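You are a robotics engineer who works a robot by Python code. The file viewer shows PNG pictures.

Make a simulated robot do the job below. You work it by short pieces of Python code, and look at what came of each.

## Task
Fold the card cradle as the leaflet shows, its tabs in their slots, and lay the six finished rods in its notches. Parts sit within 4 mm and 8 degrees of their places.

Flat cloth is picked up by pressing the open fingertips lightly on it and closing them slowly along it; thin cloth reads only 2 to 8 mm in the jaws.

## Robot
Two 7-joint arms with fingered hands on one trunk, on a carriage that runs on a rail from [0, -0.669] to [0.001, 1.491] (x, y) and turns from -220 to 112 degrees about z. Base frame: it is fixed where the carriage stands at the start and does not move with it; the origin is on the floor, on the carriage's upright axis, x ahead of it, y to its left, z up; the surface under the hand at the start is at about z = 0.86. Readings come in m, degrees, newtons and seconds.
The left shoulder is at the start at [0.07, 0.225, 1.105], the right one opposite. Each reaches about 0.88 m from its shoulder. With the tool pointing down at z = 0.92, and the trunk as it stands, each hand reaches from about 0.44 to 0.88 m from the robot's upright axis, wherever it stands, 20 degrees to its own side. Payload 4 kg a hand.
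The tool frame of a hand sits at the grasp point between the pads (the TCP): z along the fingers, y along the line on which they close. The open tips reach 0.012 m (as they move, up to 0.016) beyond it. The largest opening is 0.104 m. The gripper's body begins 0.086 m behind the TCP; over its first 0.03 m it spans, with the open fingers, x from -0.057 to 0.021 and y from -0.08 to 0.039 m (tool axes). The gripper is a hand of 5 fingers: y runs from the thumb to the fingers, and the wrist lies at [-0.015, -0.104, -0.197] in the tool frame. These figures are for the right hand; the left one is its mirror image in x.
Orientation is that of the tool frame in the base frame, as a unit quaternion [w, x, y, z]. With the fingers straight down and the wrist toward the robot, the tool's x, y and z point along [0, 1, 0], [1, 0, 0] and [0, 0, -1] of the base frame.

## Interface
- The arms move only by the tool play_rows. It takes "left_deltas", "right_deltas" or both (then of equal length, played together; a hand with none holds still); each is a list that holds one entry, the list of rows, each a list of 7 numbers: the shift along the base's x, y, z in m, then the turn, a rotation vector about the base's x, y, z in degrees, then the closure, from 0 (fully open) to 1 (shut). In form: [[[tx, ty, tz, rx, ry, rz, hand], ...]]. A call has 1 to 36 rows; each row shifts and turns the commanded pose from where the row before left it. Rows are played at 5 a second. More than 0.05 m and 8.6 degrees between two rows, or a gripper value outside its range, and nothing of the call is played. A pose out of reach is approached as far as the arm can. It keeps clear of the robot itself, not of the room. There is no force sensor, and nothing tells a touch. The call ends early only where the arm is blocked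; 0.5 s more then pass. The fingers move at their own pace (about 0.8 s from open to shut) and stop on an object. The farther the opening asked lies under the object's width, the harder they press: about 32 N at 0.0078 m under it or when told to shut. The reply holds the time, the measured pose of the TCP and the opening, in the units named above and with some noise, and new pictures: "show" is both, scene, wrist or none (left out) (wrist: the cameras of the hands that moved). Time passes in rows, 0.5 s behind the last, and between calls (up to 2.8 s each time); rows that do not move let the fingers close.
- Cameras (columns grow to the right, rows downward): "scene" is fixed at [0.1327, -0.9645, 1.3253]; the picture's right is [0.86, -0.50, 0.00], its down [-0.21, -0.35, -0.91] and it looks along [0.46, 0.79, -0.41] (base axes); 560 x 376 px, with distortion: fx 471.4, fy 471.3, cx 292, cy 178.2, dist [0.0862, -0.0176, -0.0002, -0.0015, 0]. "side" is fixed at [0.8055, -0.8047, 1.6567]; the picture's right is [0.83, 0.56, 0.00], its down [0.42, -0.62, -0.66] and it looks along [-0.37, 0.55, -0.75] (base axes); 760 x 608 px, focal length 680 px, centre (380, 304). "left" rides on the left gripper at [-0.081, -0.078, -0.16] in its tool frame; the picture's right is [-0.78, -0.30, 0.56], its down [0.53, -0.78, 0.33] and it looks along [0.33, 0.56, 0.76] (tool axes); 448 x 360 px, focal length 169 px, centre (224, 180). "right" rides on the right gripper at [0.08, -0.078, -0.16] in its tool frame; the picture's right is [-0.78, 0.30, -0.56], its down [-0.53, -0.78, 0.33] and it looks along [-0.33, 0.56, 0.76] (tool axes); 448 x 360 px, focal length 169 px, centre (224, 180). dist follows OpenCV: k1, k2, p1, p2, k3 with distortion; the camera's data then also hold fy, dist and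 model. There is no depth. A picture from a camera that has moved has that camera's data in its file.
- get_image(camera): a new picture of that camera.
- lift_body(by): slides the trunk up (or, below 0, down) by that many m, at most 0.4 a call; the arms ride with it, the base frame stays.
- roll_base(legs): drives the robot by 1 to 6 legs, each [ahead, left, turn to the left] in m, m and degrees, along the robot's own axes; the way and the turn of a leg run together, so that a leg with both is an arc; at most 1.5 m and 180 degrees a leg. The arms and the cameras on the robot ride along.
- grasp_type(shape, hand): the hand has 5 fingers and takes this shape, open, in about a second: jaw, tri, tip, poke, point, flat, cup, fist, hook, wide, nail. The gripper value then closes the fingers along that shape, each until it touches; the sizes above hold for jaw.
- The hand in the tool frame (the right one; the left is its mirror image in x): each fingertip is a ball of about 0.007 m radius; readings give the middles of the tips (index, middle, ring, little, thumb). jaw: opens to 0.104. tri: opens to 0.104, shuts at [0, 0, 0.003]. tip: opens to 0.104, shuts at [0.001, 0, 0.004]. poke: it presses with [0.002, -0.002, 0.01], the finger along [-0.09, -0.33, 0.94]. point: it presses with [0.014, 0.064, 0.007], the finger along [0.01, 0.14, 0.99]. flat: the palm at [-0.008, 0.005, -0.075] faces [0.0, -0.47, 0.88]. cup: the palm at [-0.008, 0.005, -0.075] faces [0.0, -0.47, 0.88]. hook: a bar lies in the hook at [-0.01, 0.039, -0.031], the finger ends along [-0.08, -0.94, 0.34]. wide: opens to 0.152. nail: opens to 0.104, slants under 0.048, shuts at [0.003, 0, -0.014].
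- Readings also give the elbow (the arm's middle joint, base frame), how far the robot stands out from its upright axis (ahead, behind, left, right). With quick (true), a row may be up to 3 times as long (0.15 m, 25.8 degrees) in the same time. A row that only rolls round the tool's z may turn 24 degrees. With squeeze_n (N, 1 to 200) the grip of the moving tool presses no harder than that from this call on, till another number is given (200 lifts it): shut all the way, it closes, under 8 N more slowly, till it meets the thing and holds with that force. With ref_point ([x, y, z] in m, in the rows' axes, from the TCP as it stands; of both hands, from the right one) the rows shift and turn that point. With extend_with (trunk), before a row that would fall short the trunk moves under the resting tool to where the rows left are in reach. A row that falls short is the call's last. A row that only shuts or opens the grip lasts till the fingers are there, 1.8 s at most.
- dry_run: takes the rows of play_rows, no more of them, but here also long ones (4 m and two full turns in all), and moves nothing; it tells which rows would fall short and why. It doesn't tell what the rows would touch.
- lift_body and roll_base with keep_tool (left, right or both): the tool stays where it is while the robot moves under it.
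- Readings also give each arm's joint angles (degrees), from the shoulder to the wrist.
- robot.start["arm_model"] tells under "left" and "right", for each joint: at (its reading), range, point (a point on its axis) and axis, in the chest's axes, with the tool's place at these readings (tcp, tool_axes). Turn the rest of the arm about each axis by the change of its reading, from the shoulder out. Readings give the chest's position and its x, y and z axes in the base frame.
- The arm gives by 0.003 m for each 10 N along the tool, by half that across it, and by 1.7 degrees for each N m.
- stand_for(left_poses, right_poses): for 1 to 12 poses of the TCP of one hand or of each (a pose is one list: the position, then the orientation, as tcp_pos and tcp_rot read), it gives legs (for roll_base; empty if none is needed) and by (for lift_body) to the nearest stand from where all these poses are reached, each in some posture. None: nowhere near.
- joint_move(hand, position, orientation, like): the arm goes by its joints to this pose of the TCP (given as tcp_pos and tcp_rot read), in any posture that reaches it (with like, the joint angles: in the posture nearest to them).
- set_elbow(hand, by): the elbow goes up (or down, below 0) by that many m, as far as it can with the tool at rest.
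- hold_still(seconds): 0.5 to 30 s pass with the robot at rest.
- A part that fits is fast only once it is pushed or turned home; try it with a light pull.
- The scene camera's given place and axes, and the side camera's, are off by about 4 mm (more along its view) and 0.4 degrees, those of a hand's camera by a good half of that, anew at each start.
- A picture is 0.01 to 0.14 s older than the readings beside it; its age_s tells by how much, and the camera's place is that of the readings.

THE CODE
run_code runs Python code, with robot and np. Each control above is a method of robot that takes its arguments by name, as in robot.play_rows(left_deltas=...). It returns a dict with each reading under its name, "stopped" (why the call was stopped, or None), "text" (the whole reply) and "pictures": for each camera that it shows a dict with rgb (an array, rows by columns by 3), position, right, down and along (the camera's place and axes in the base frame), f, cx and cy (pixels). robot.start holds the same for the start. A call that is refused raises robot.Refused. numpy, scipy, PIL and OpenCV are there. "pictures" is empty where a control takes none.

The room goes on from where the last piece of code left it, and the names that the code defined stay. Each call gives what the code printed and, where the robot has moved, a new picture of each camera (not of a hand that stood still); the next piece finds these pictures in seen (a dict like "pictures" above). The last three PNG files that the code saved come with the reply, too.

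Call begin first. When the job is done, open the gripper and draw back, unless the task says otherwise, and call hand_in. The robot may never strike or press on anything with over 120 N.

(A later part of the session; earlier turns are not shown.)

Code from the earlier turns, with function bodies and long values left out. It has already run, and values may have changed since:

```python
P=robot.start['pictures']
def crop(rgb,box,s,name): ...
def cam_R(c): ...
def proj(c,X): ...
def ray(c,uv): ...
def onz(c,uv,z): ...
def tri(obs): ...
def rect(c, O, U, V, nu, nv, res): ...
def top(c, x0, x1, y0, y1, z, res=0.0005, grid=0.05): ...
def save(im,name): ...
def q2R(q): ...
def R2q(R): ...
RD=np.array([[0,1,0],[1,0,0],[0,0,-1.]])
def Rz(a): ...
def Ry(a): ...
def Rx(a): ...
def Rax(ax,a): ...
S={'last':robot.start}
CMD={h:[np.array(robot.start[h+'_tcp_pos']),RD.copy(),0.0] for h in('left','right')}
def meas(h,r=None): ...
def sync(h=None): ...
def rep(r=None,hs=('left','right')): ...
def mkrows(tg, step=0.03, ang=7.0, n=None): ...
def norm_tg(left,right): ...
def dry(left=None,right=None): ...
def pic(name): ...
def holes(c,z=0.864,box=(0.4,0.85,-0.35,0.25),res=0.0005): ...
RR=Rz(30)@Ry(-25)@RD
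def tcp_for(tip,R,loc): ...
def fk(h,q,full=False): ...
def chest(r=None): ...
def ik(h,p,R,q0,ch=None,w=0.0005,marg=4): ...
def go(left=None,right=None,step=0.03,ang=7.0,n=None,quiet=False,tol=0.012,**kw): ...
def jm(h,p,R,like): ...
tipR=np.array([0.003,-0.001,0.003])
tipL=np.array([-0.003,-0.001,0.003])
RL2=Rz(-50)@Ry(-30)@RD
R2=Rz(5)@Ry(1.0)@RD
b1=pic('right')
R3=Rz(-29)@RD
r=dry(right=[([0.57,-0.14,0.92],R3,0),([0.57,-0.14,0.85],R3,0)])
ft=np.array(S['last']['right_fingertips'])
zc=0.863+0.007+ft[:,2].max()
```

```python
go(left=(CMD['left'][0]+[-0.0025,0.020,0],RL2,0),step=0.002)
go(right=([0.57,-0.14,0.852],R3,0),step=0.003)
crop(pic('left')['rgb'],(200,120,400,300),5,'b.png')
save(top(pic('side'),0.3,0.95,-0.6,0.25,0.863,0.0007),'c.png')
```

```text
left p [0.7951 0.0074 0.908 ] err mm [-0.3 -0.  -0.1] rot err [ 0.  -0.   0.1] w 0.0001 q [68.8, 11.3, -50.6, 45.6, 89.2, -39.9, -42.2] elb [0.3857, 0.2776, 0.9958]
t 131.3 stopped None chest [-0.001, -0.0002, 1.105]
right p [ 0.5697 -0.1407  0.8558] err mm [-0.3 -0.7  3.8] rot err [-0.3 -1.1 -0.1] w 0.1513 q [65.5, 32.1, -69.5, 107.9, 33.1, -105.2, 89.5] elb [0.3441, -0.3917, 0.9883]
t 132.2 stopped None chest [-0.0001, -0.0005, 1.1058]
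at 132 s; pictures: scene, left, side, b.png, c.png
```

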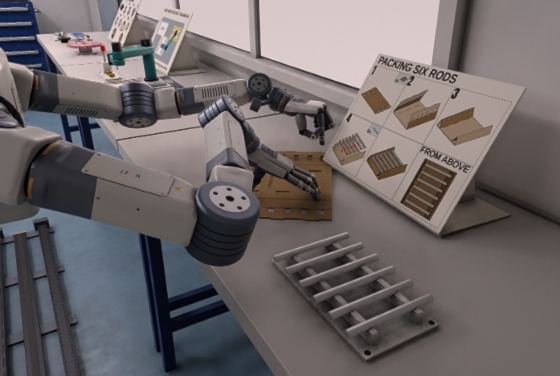

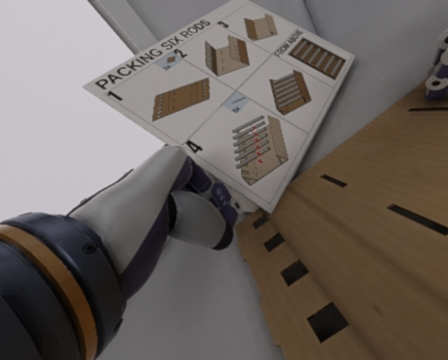

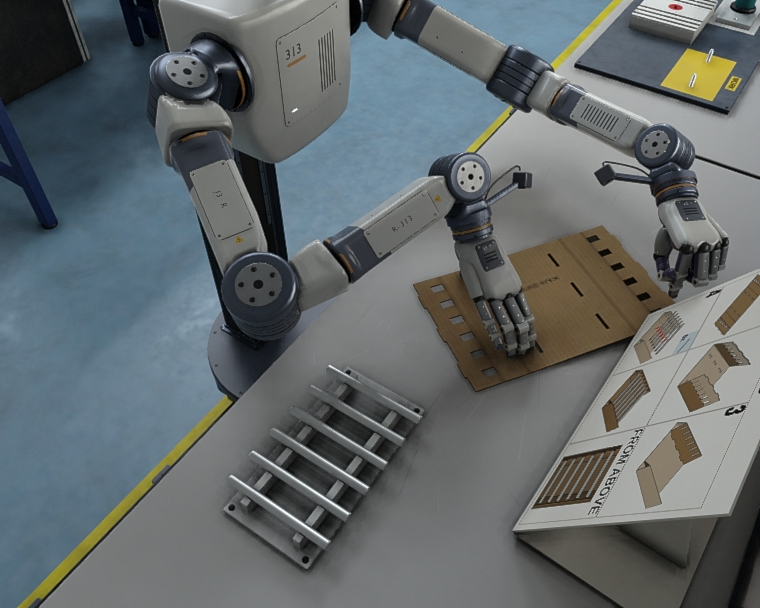

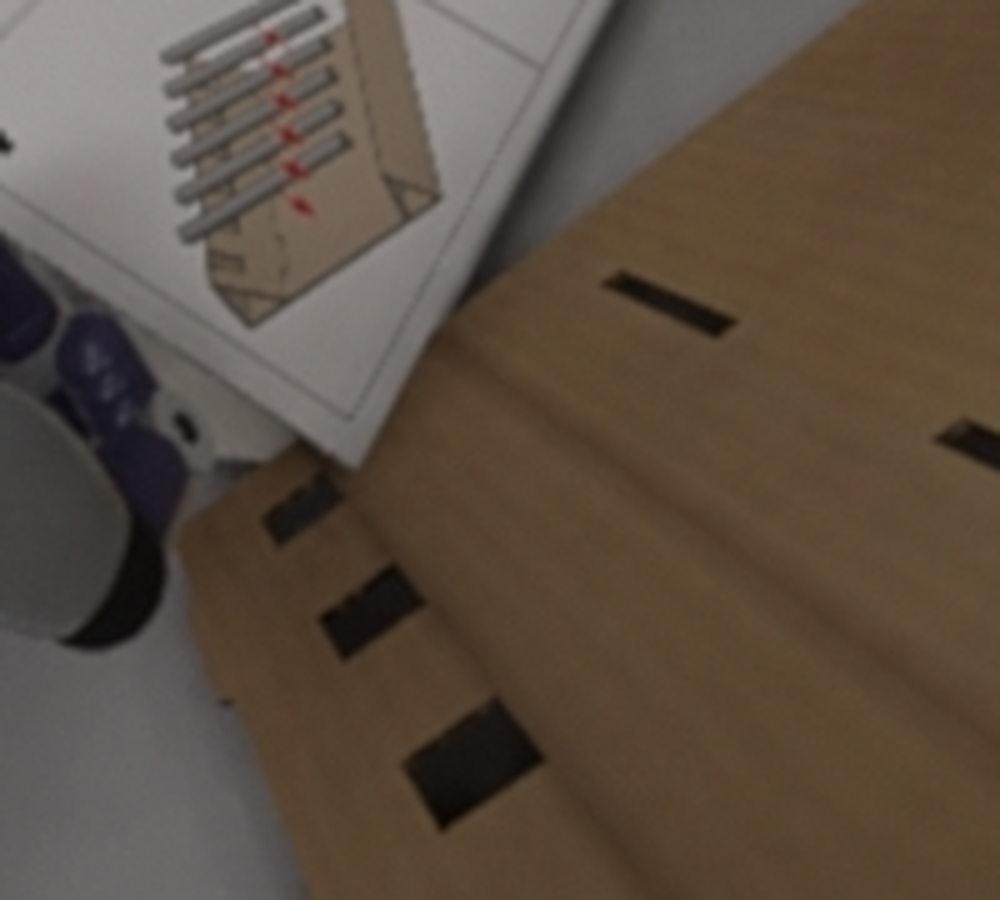

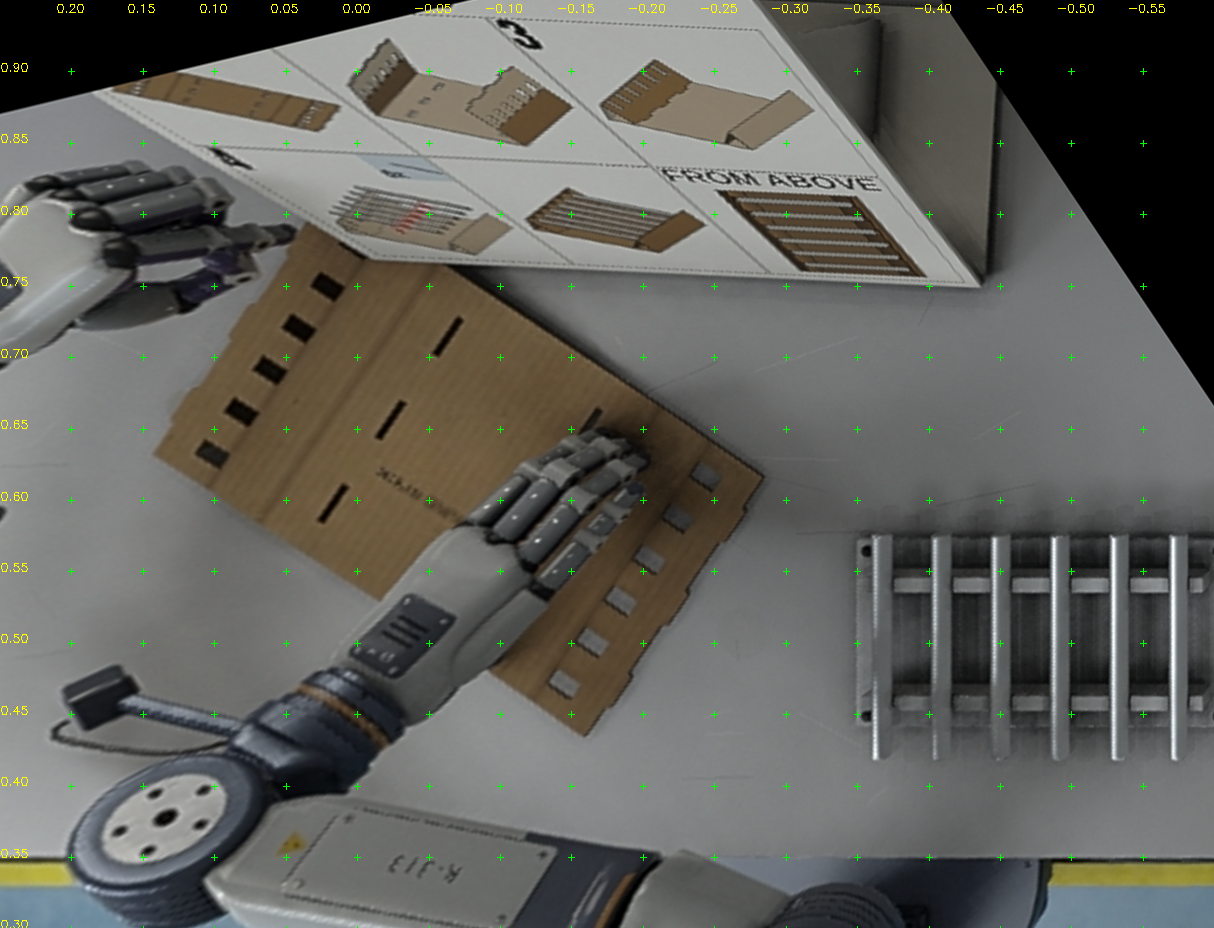

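```python
go(right=([0.57,-0.14,0.862],R3,0),step=0.002)
RL=Rz(-33)@RD
go(right=[([0.57,-0.14,0.93],R3,0),([0.62,-0.16,0.96],RR,0)],left=[(tcp_for([0.77,0.07,0.93],RL2,tipL),RL2,0),([0.60,0.09,0.93],RL,0)],step=0.03)
S['last']=robot.grasp_type(shape='poke',hand='right')
save(top(pic('side'),0.3,0.95,-0.6,0.25,0.863,0.0007),'c.png')
save(top(pic('right'),0.5,0.85,-0.2,0.2,0.865,0.0004),'a.png')
```

```text
right p [ 0.5706 -0.1389  0.8616] err mm [ 0.6  1.1 -0.4] rot err [-0.  -0.2  0.2] w 0.1504 q [66.1, 32.2, -68.6, 107.9, 34.5, -105.8, 88.8] elb [0.344, -0.391, 0.9905]
t 133.7 stopped None chest [0.0003, -0.0005, 1.1059]
left p [0.5974 0.0894 0.9311] err mm [-2.6 -0.6  1.1] rot err [-0.  -0.2  0.1] w 0.0001 q [74.2, 36.5, -64.9, 100.3, 63.5, -73.8, 26.4] elb [0.349, 0.4142, 1.0366]
right p [ 0.6203 -0.1602  0.9614] err mm [ 0.3 -0.2  1.4] rot err [-0.2  0.  -0.1] w 0.1513 q [71.4, 56.8, -68.7, 111.4, 52.9, -42.7, 33.5] elb [0.2614, -0.5028, 1.0477]
t 137.5 stopped None chest [0.0007, -0.0, 1.1059]
at 139 s; pictures: scene, right, left, side, c.png, a.png
```

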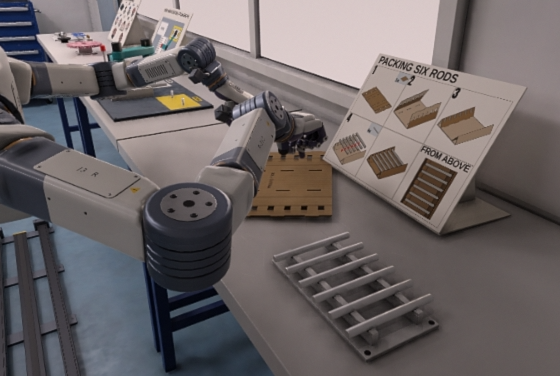

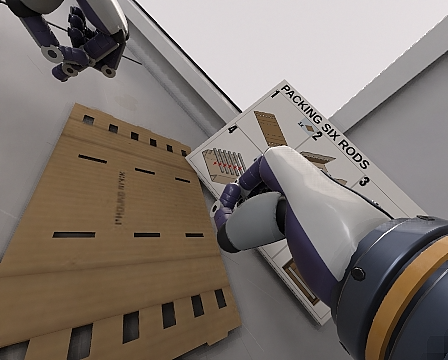

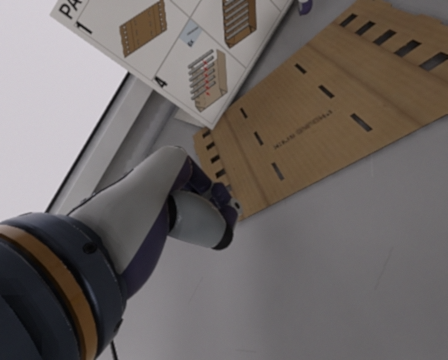

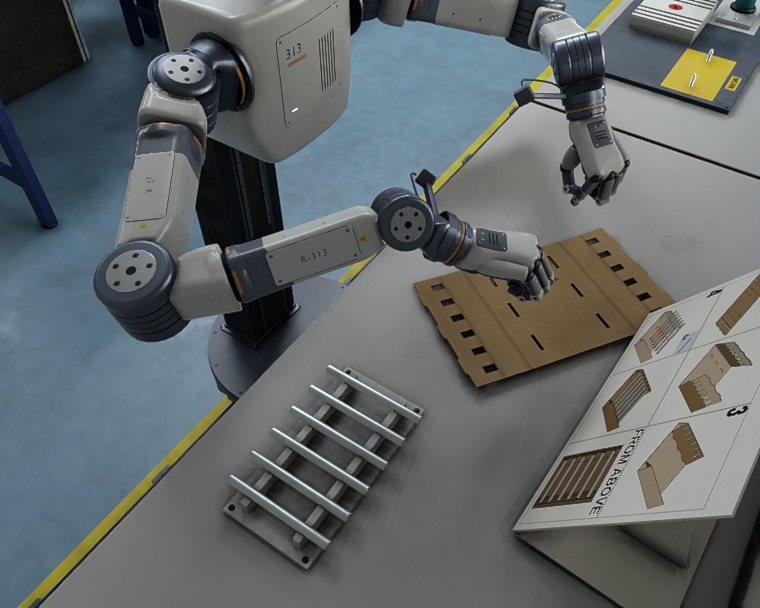

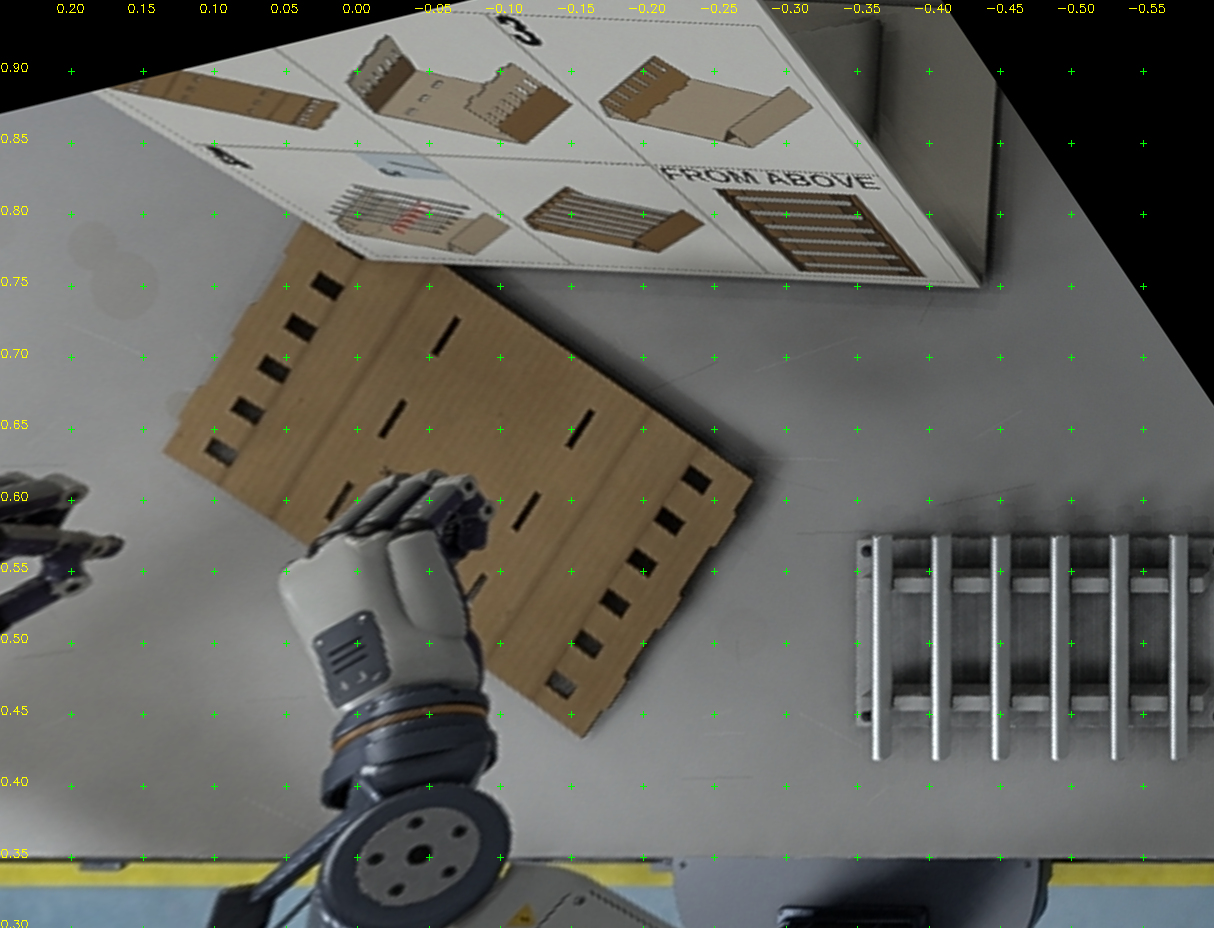

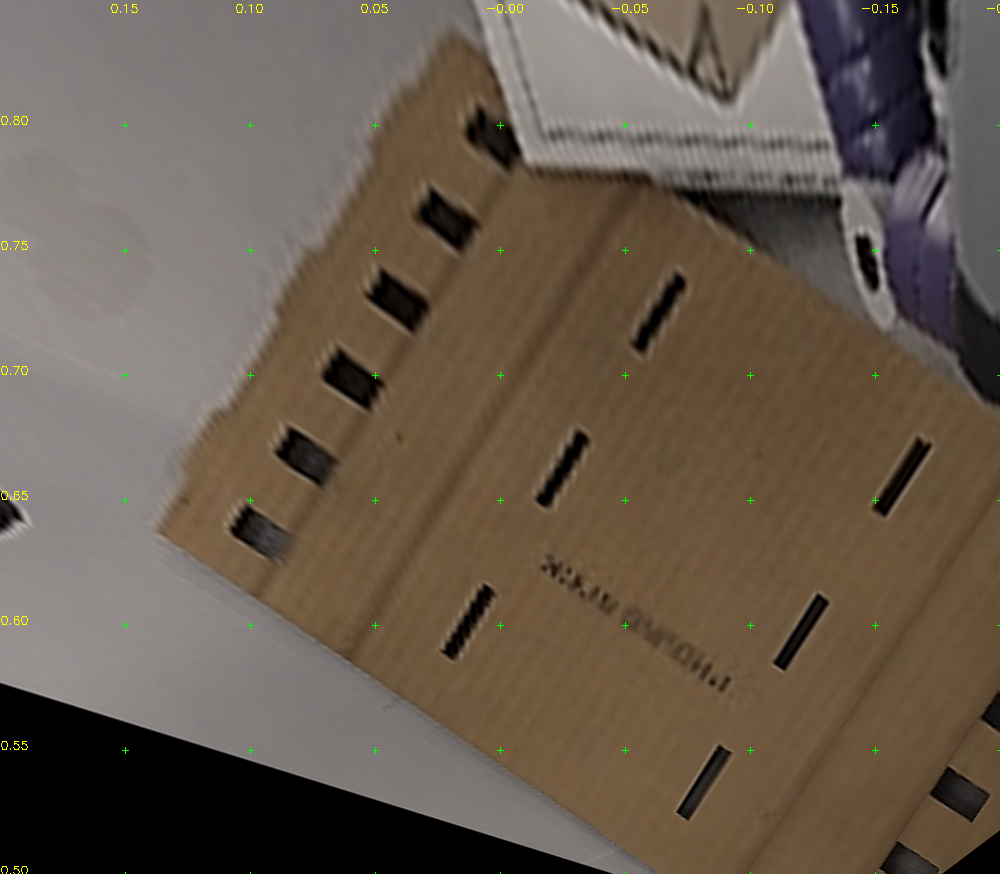

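```python
RL=Rz(-40)@RD
go(left=[(tcp_for([0.610,0.046,0.89],RL,tipL),RL,0)],step=0.02)
p=CMD['left'][0].copy(); p[2]=0.869
go(left=(p,RL,0),step=0.004)
go(left=(p+[-0.018,0.013,0],RL,0),step=0.004)
c=pic('side')
save(top(c,0.3,0.95,-0.6,0.25,0.863,0.0007),'c.png')
save(top(pic('right'),0.5,0.85,-0.2,0.2,0.865,0.0004),'a.png')
```

```text
left p [0.6111 0.0455 0.8943] err mm [-1.6 -2.2  1.3] rot err [0.1 0.  0.2] w 0.0001 q [71.9, 30.1, -67.0, 93.4, 63.1, -69.1, 19.2] elb [0.36, 0.3828, 1.0196]
t 140.4 stopped None chest [0.0005, 0.0001, 1.1059]
left p [0.6108 0.0474 0.8697] err mm [-1.9 -0.3  0.7] rot err [0.1 0.  0.2] w 0.0001 q [69.5, 30.4, -67.7, 93.3, 61.2, -66.9, 19.1] elb [0.3548, 0.3813, 1.0091]
t 142.0 stopped None chest [0.0006, -0.0, 1.1059]
left p [0.5929 0.0598 0.8716] err mm [-1.8 -0.9  2.6] rot err [-0.1 -0.   0.3] w 0.0001 q [68.5, 33.6, -67.1, 98.2, 61.1, -67.5, 20.6] elb [0.3463, 0.3987, 1.0077]
t 143.8 stopped None chest [0.0003, -0.0, 1.1059]
at 145 s; pictures: scene, left, side, c.png, a.png
```

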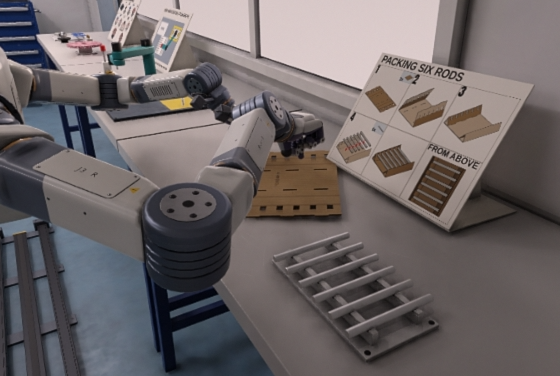

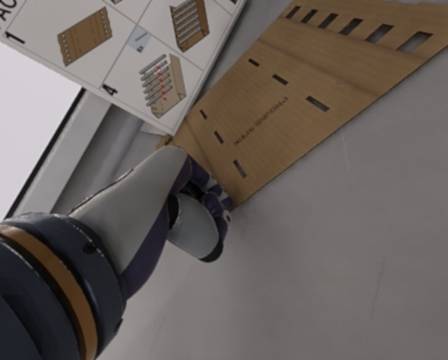

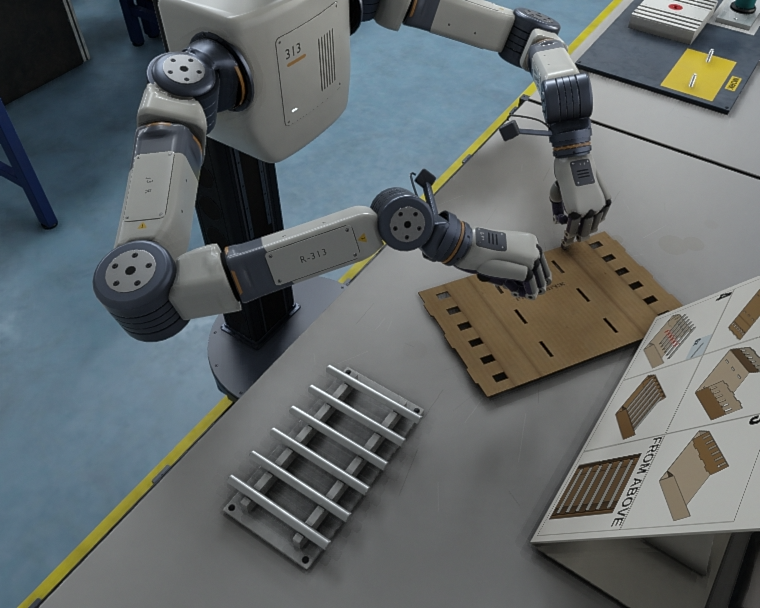

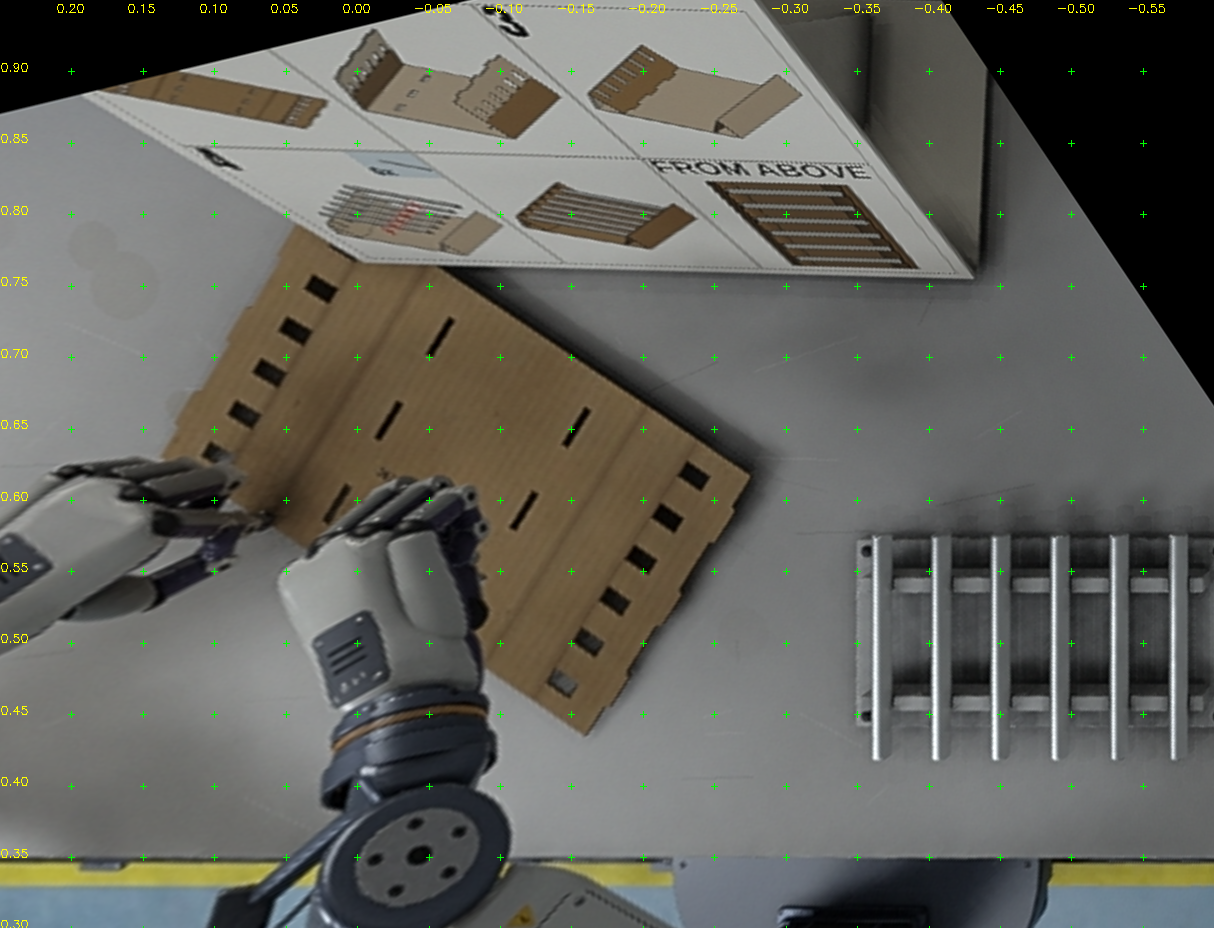

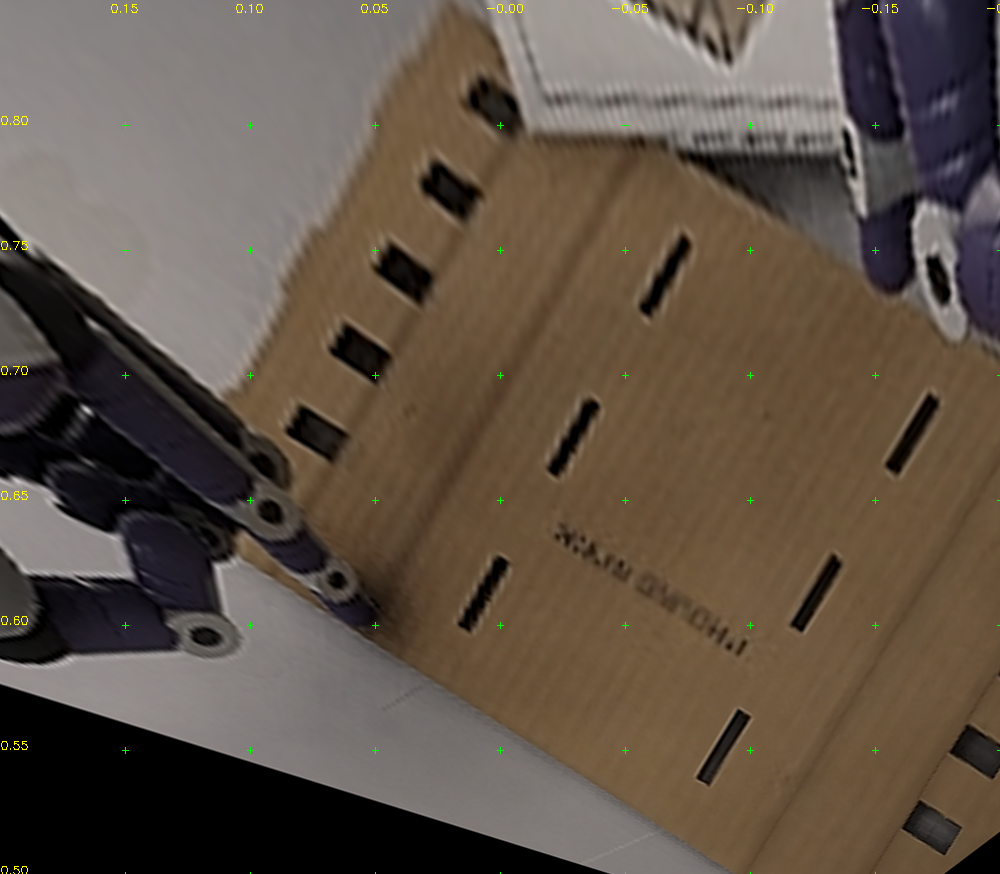

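```python
RL=Rz(-33)@RD
go(left=[(CMD['left'][0]+[0,0,0.03],RL,0),([0.61,0.15,0.91],RL,0)],step=0.03)
for k in range(2):
    c=pic('side'); cr=pic('right')
    for cc in (c,cr):
        H=holes(cc,z=0.866); print(np.round([h for h in H if h[3]<2.4 and h[1]>-0.04],4))
    if k==0: S['last']=robot.hold_still(seconds=1)
save(top(c,0.3,0.95,-0.6,0.25,0.863,0.0007),'c.png')
save(top(cr,0.5,0.85,-0.2,0.2,0.865,0.0004),'a.png')
```

```text
left p [0.6073 0.1495 0.912 ] err mm [-2.7 -0.5  2. ] rot err [-0.1  0.2 -0. ] w 0.0001 q [70.9, 43.5, -63.0, 99.0, 67.2, -69.9, 18.0] elb [0.3152, 0.4441, 1.03]
t 148.3 stopped None chest [0.0006, -0.0001, 1.1058]
[[7.5880e-01 2.0200e-02 2.1325e+02 1.7665e+00]
 [7.2920e-01 3.7700e-02 2.1125e+02 1.7749e+00]
 [6.9960e-01 5.5300e-02 2.0150e+02 1.8049e+00]
 [6.7010e-01 7.2900e-02 1.8600e+02 1.8540e+00]
 [6.4080e-01 8.9200e-02 2.0100e+02 1.8554e+00]]
[[7.6940e-01 2.2600e-02 2.6700e+02 1.7581e+00]
 [7.3620e-01 4.0800e-02 2.6775e+02 1.7046e+00]
 [7.0480e-01 5.7900e-02 2.6200e+02 1.7430e+00]
 [6.7320e-01 7.5600e-02 2.4950e+02 1.7454e+00]
 [6.4150e-01 9.2500e-02 2.8650e+02 1.8340e+00]]
[[7.5890e-01 1.9900e-02 2.1025e+02 1.7639e+00]
 [7.2920e-01 3.7500e-02 2.1000e+02 1.8253e+00]
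 [6.9980e-01 5.5300e-02 2.0275e+02 1.7959e+00]
 [6.7020e-01 7.3000e-02 1.8725e+02 1.8734e+00]
 [6.4110e-01 8.9500e-02 1.9625e+02 1.7522e+00]]
[[7.6930e-01 2.2900e-02 2.5475e+02 1.8094e+00]
 [7.3630e-01 4.0800e-02 2.5075e+02 1.6695e+00]
 [7.0490e-01 5.8300e-02 2.5625e+02 1.7801e+00]
 [6.7320e-01 7.6400e-02 2.1900e+02 1.8018e+00]
 [6.4180e-01 9.3100e-02 2.4825e+02 1.8891e+00]]
at 149 s; pictures: scene, left, side, c.png, a.png
```

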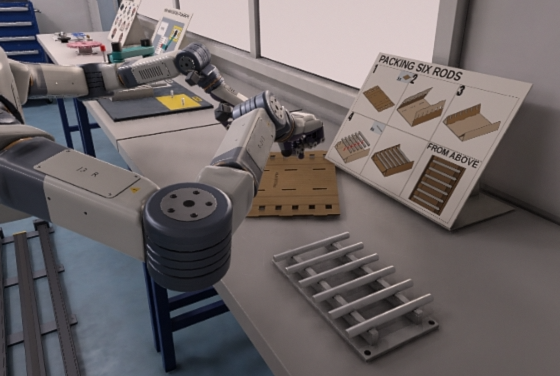

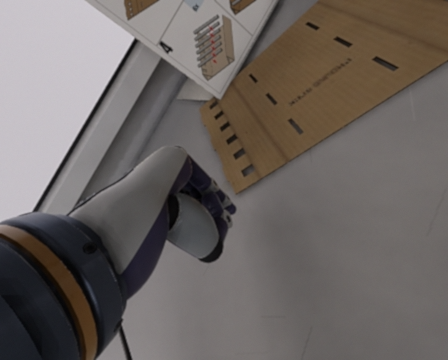

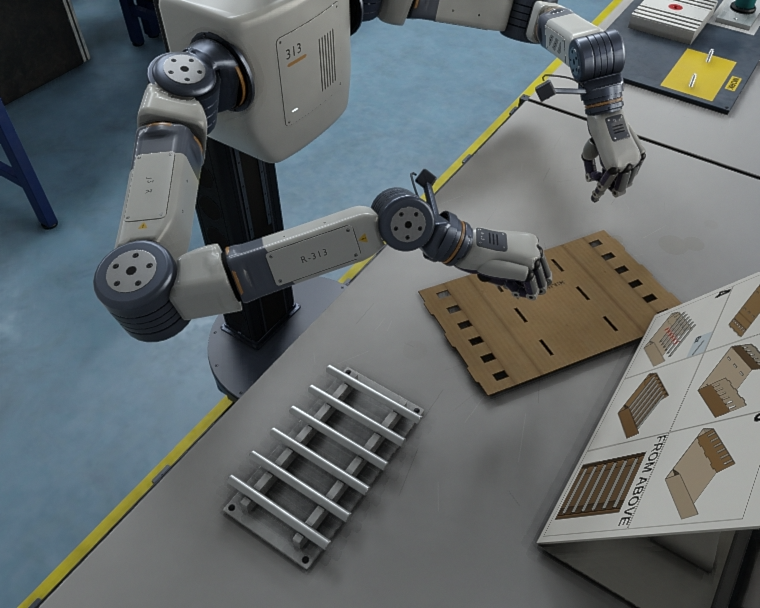

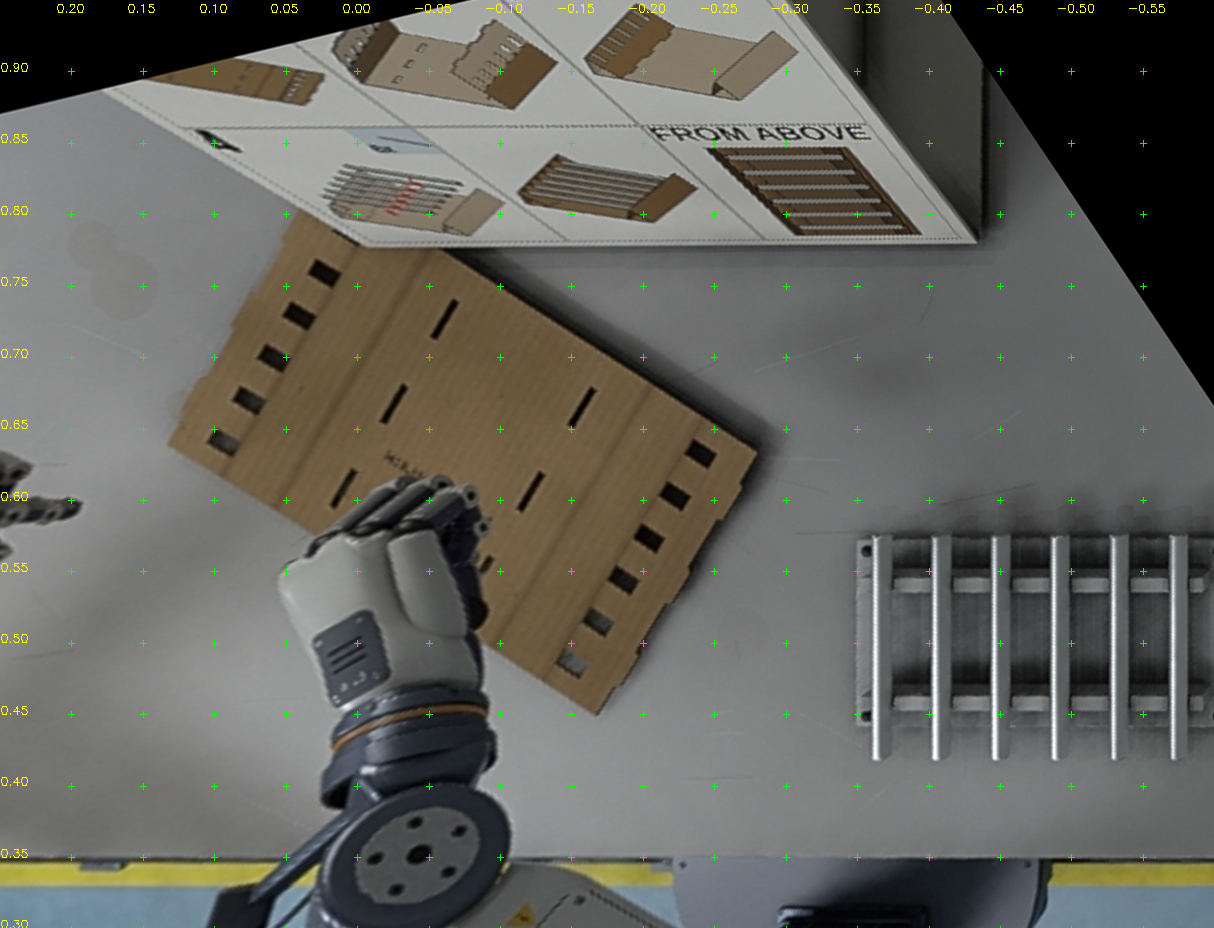

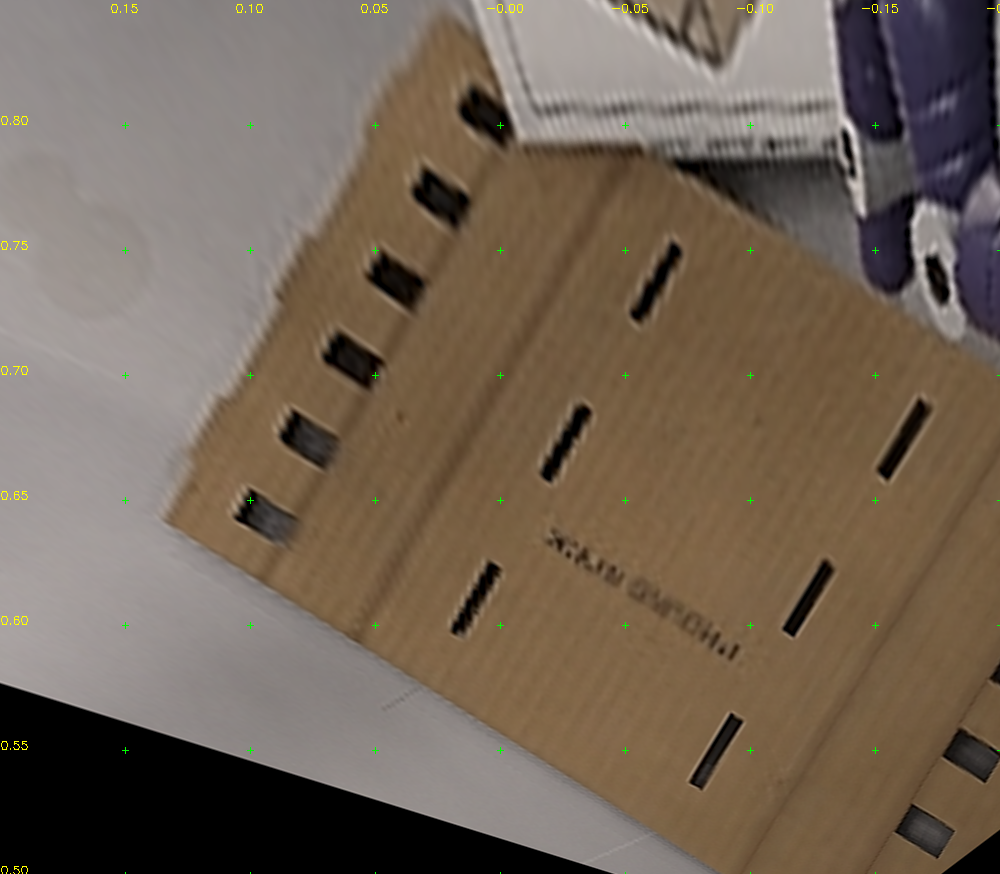

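```python
print(S['last']['left_fingertips'], S['last']['right_fingertips'])
def tip_world(h,i=0):
    p,R=meas(h); return p+R@np.array(S['last'][h+'_fingertips'][i])
w=np.array([0.6705,0.0735])
go(left=(tcp_for([*w,0.885],RL,tipL),RL,0),step=0.03)
S['last']=robot.hold_still(seconds=0.5); t=tip_world('left'); print(t,S['last']['left_fingertips'])
p=CMD['left'][0]+[*(w-t[:2]),0]
go(left=(p,RL,0)); p=p.copy(); p[2]=0.866
go(left=(p,RL,0),step=0.003); print(tip_world('left'),S['last']['left_fingertips'][0])
cr=pic('right'); crop(cr['rgb'],(60,60,200,180),7,'b.png')
go(left=(p+[-0.020,0.004,0],RL,0),step=0.004); print(tip_world('left'),S['last']['left_fingertips'][0])
save(top(pic('side'),0.3,0.95,-0.6,0.25,0.863,0.0007),'c.png')
cr=pic('right'); crop(cr['rgb'],(60,60,200,180),7,'a.png')
```

```text
[[-0.0032, -0.0006, 0.0028], [0.0075, -0.003, -0.0473], [0.0251, -0.0071, -0.0549], [0.0362, -0.0083, -0.0621], [-0.0077, -0.0026, -0.041]] [[0.0026, 0.0003, 0.0026], [-0.0098, -0.0044, -0.0469], [-0.0249, -0.0067, -0.0549], [-0.0373, -0.0086, -0.062], [0.0058, -0.0029, -0.0401]]
left p [0.6706 0.0758 0.8894] err mm [-2.4  0.3  1.4] rot err [-0.   0.3 -0. ] w 0.0001 q [72.8, 27.4, -65.8, 80.7, 62.4, -67.3, 15.8] elb [0.3692, 0.3653, 1.0205]
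t 150.8 stopped None chest [0.0006, 0.0003, 1.1058]
[0.66864039 0.07314364 0.88641042] [[-0.0032, -0.0006, 0.0028], [0.0075, -0.003, -0.0473], [0.0251, -0.0071, -0.0549], [0.0362, -0.0083, -0.0621], [-0.0077, -0.0026, -0.041]]
left p [0.6731 0.0759 0.8878] err mm [-1.7  0.1 -0.2] rot err [-0.   0.3 -0. ] w 0.0001 q [72.8, 27.2, -65.7, 80.1, 62.5, -67.1, 15.4] elb [0.3694, 0.3637, 1.0213]
t 151.8 stopped None chest [0.0007, -0.0, 1.1058]
left p [0.6743 0.0751 0.8706] err mm [-0.5 -0.7  4.6] rot err [-0.2  0.  -0.1] w 0.0001 q [71.5, 27.4, -67.2, 79.8, 61.7, -64.5, 15.6] elb [0.3641, 0.3647, 1.0157]
t 153.7 stopped None chest [-0.0006, -0.0009, 1.1064]
[0.67147558 0.07442808 0.86830409] [-0.0021, -0.002, 0.0023]
left p [0.6552 0.079  0.8728] err mm [ 0.4 -0.8  6.8] rot err [-0.4 -0.2 -0. ] w 0.0001 q [70.4, 30.1, -66.9, 85.6, 60.4, -65.4, 18.8] elb [0.3612, 0.3759, 1.0137]
t 155.4 stopped None chest [-0.0003, -0.001, 1.1062]
[0.65485421 0.0762303  0.87001806] [-0.0025, 0.0012, 0.0028]
at 155 s; pictures: scene, left, side, b.png, c.png, a.png
```

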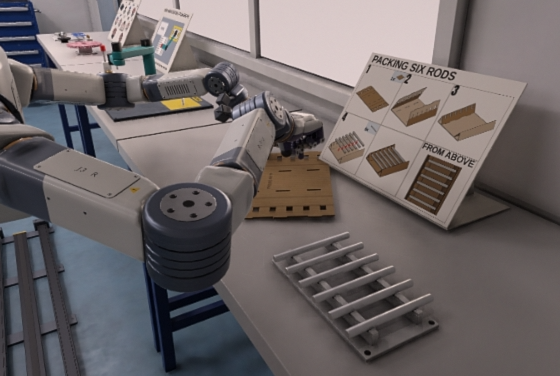

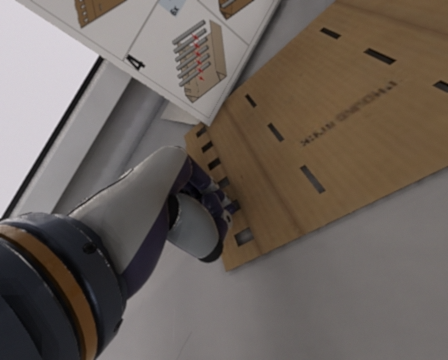

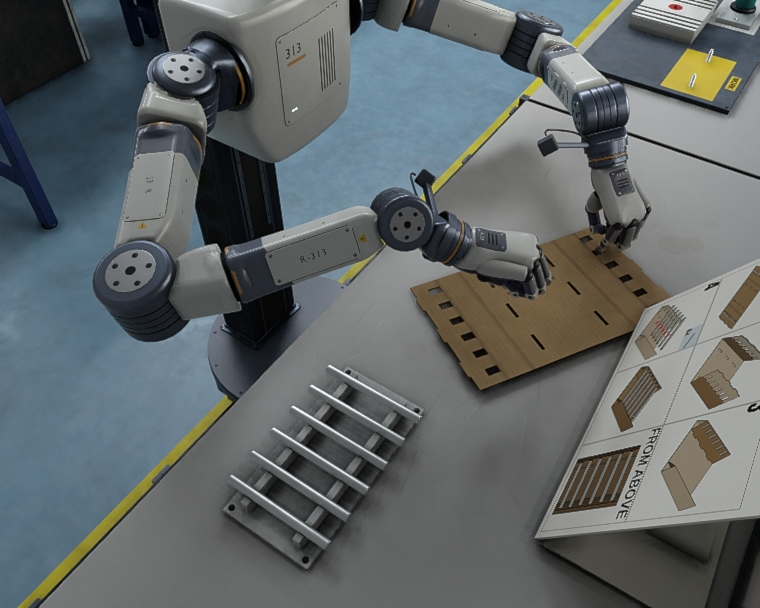

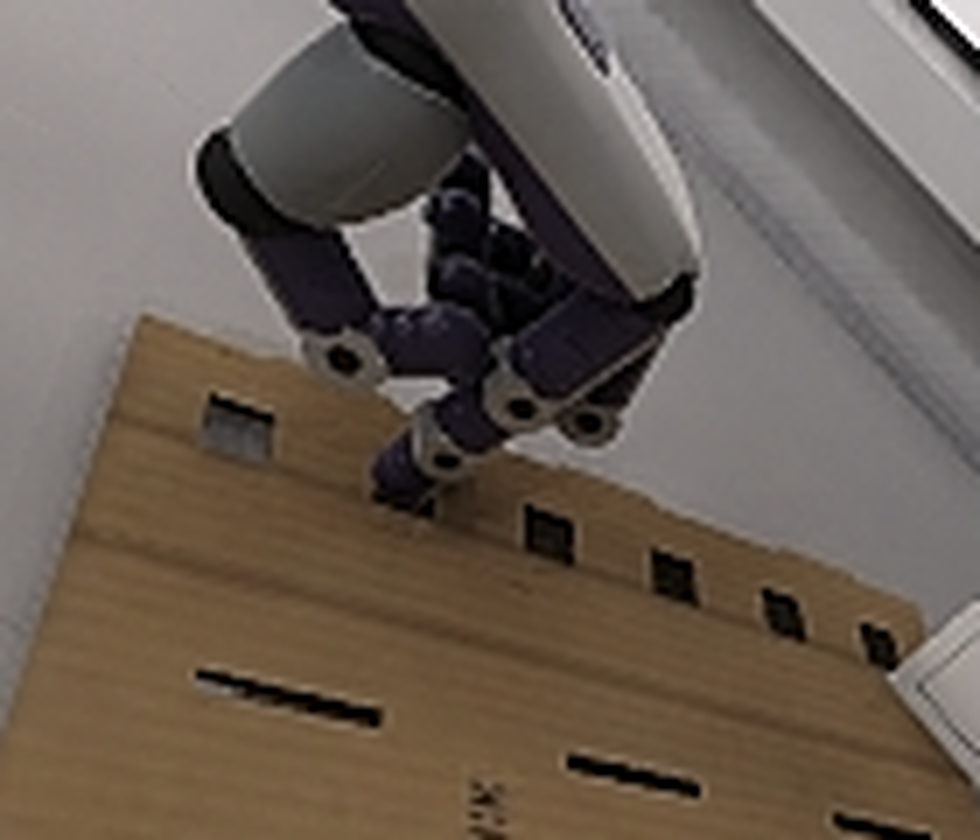

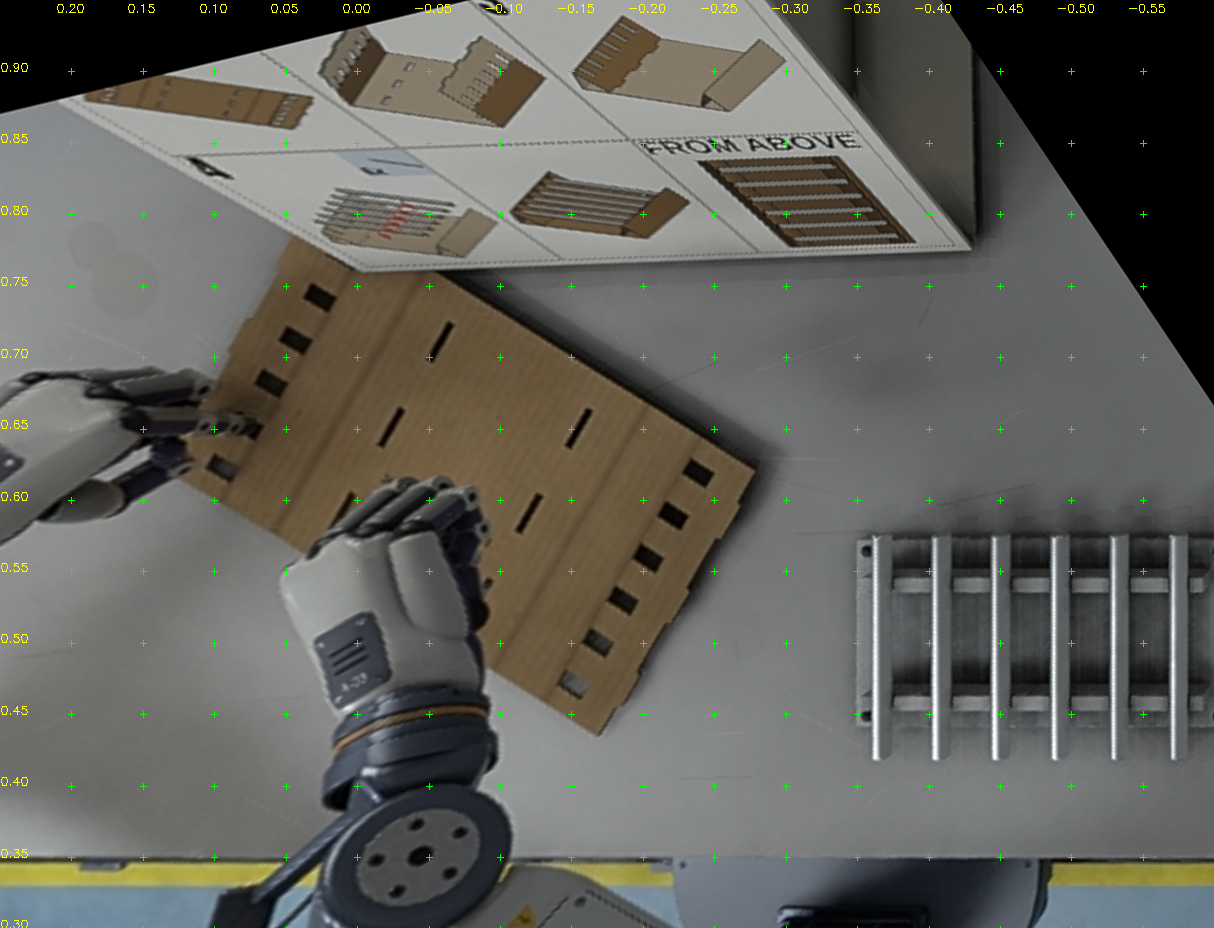

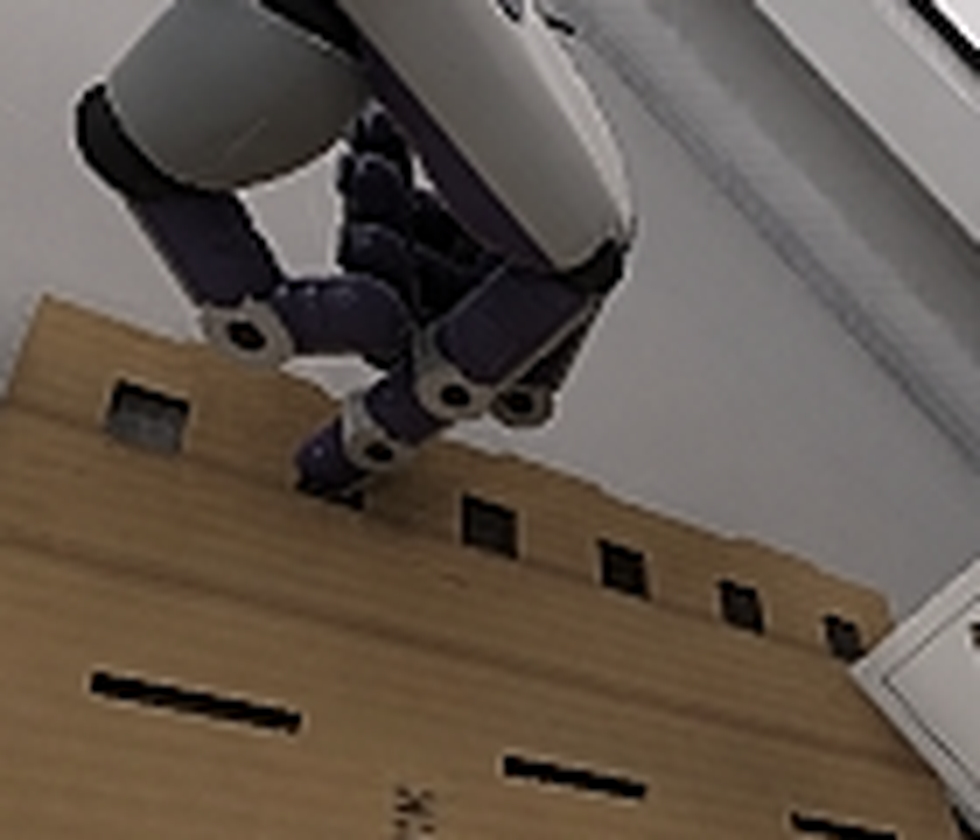

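```python
cl=seen['left']; cs=seen['side']
crop(cl['rgb'],(170,80,270,160),10,'a.png')
print(tri([(cr,(60+857/7,60+662/7)),(cl,(209,124))]))
print(tri([(seen['scene'],(447,231)),(cs,(535,538))]))
go(right=[(tcp_for([0.70,-0.08,0.94],RR,tipR),RR,0),(tcp_for([0.75,-0.035,0.90],RR,tipR),RR,0)],step=0.03)
cr=pic('right'); cl=pic('left')
crop(cl['rgb'],(150,40,310,180),7,'b.png')
save(top(cr,0.65,0.85,-0.12,0.12,0.874,0.00025),'c.png')
```

```text
(array([ 0.75741132, -0.01550208,  0.87886931]), [array([-0.8,  0.6]), array([-1.2, -0.9])])
(array([ 0.77794273, -0.43412543,  0.8658725 ]), [array([-1.4, -1. ]), array([-0.2,  2.7])])
right p [ 0.7515 -0.0378  0.9025] err mm [ 0.3 -0.  -0.6] rot err [-0.2  0.  -0.1] w 0.0 q [73.2, 26.3, -73.6, 75.9, 47.8, -36.5, 29.1] elb [0.3738, -0.3611, 1.0175]
t 157.4 stopped None chest [-0.0015, 0.0003, 1.1033]
at 157 s; pictures: scene, right, side, a.png, b.png, c.png
```

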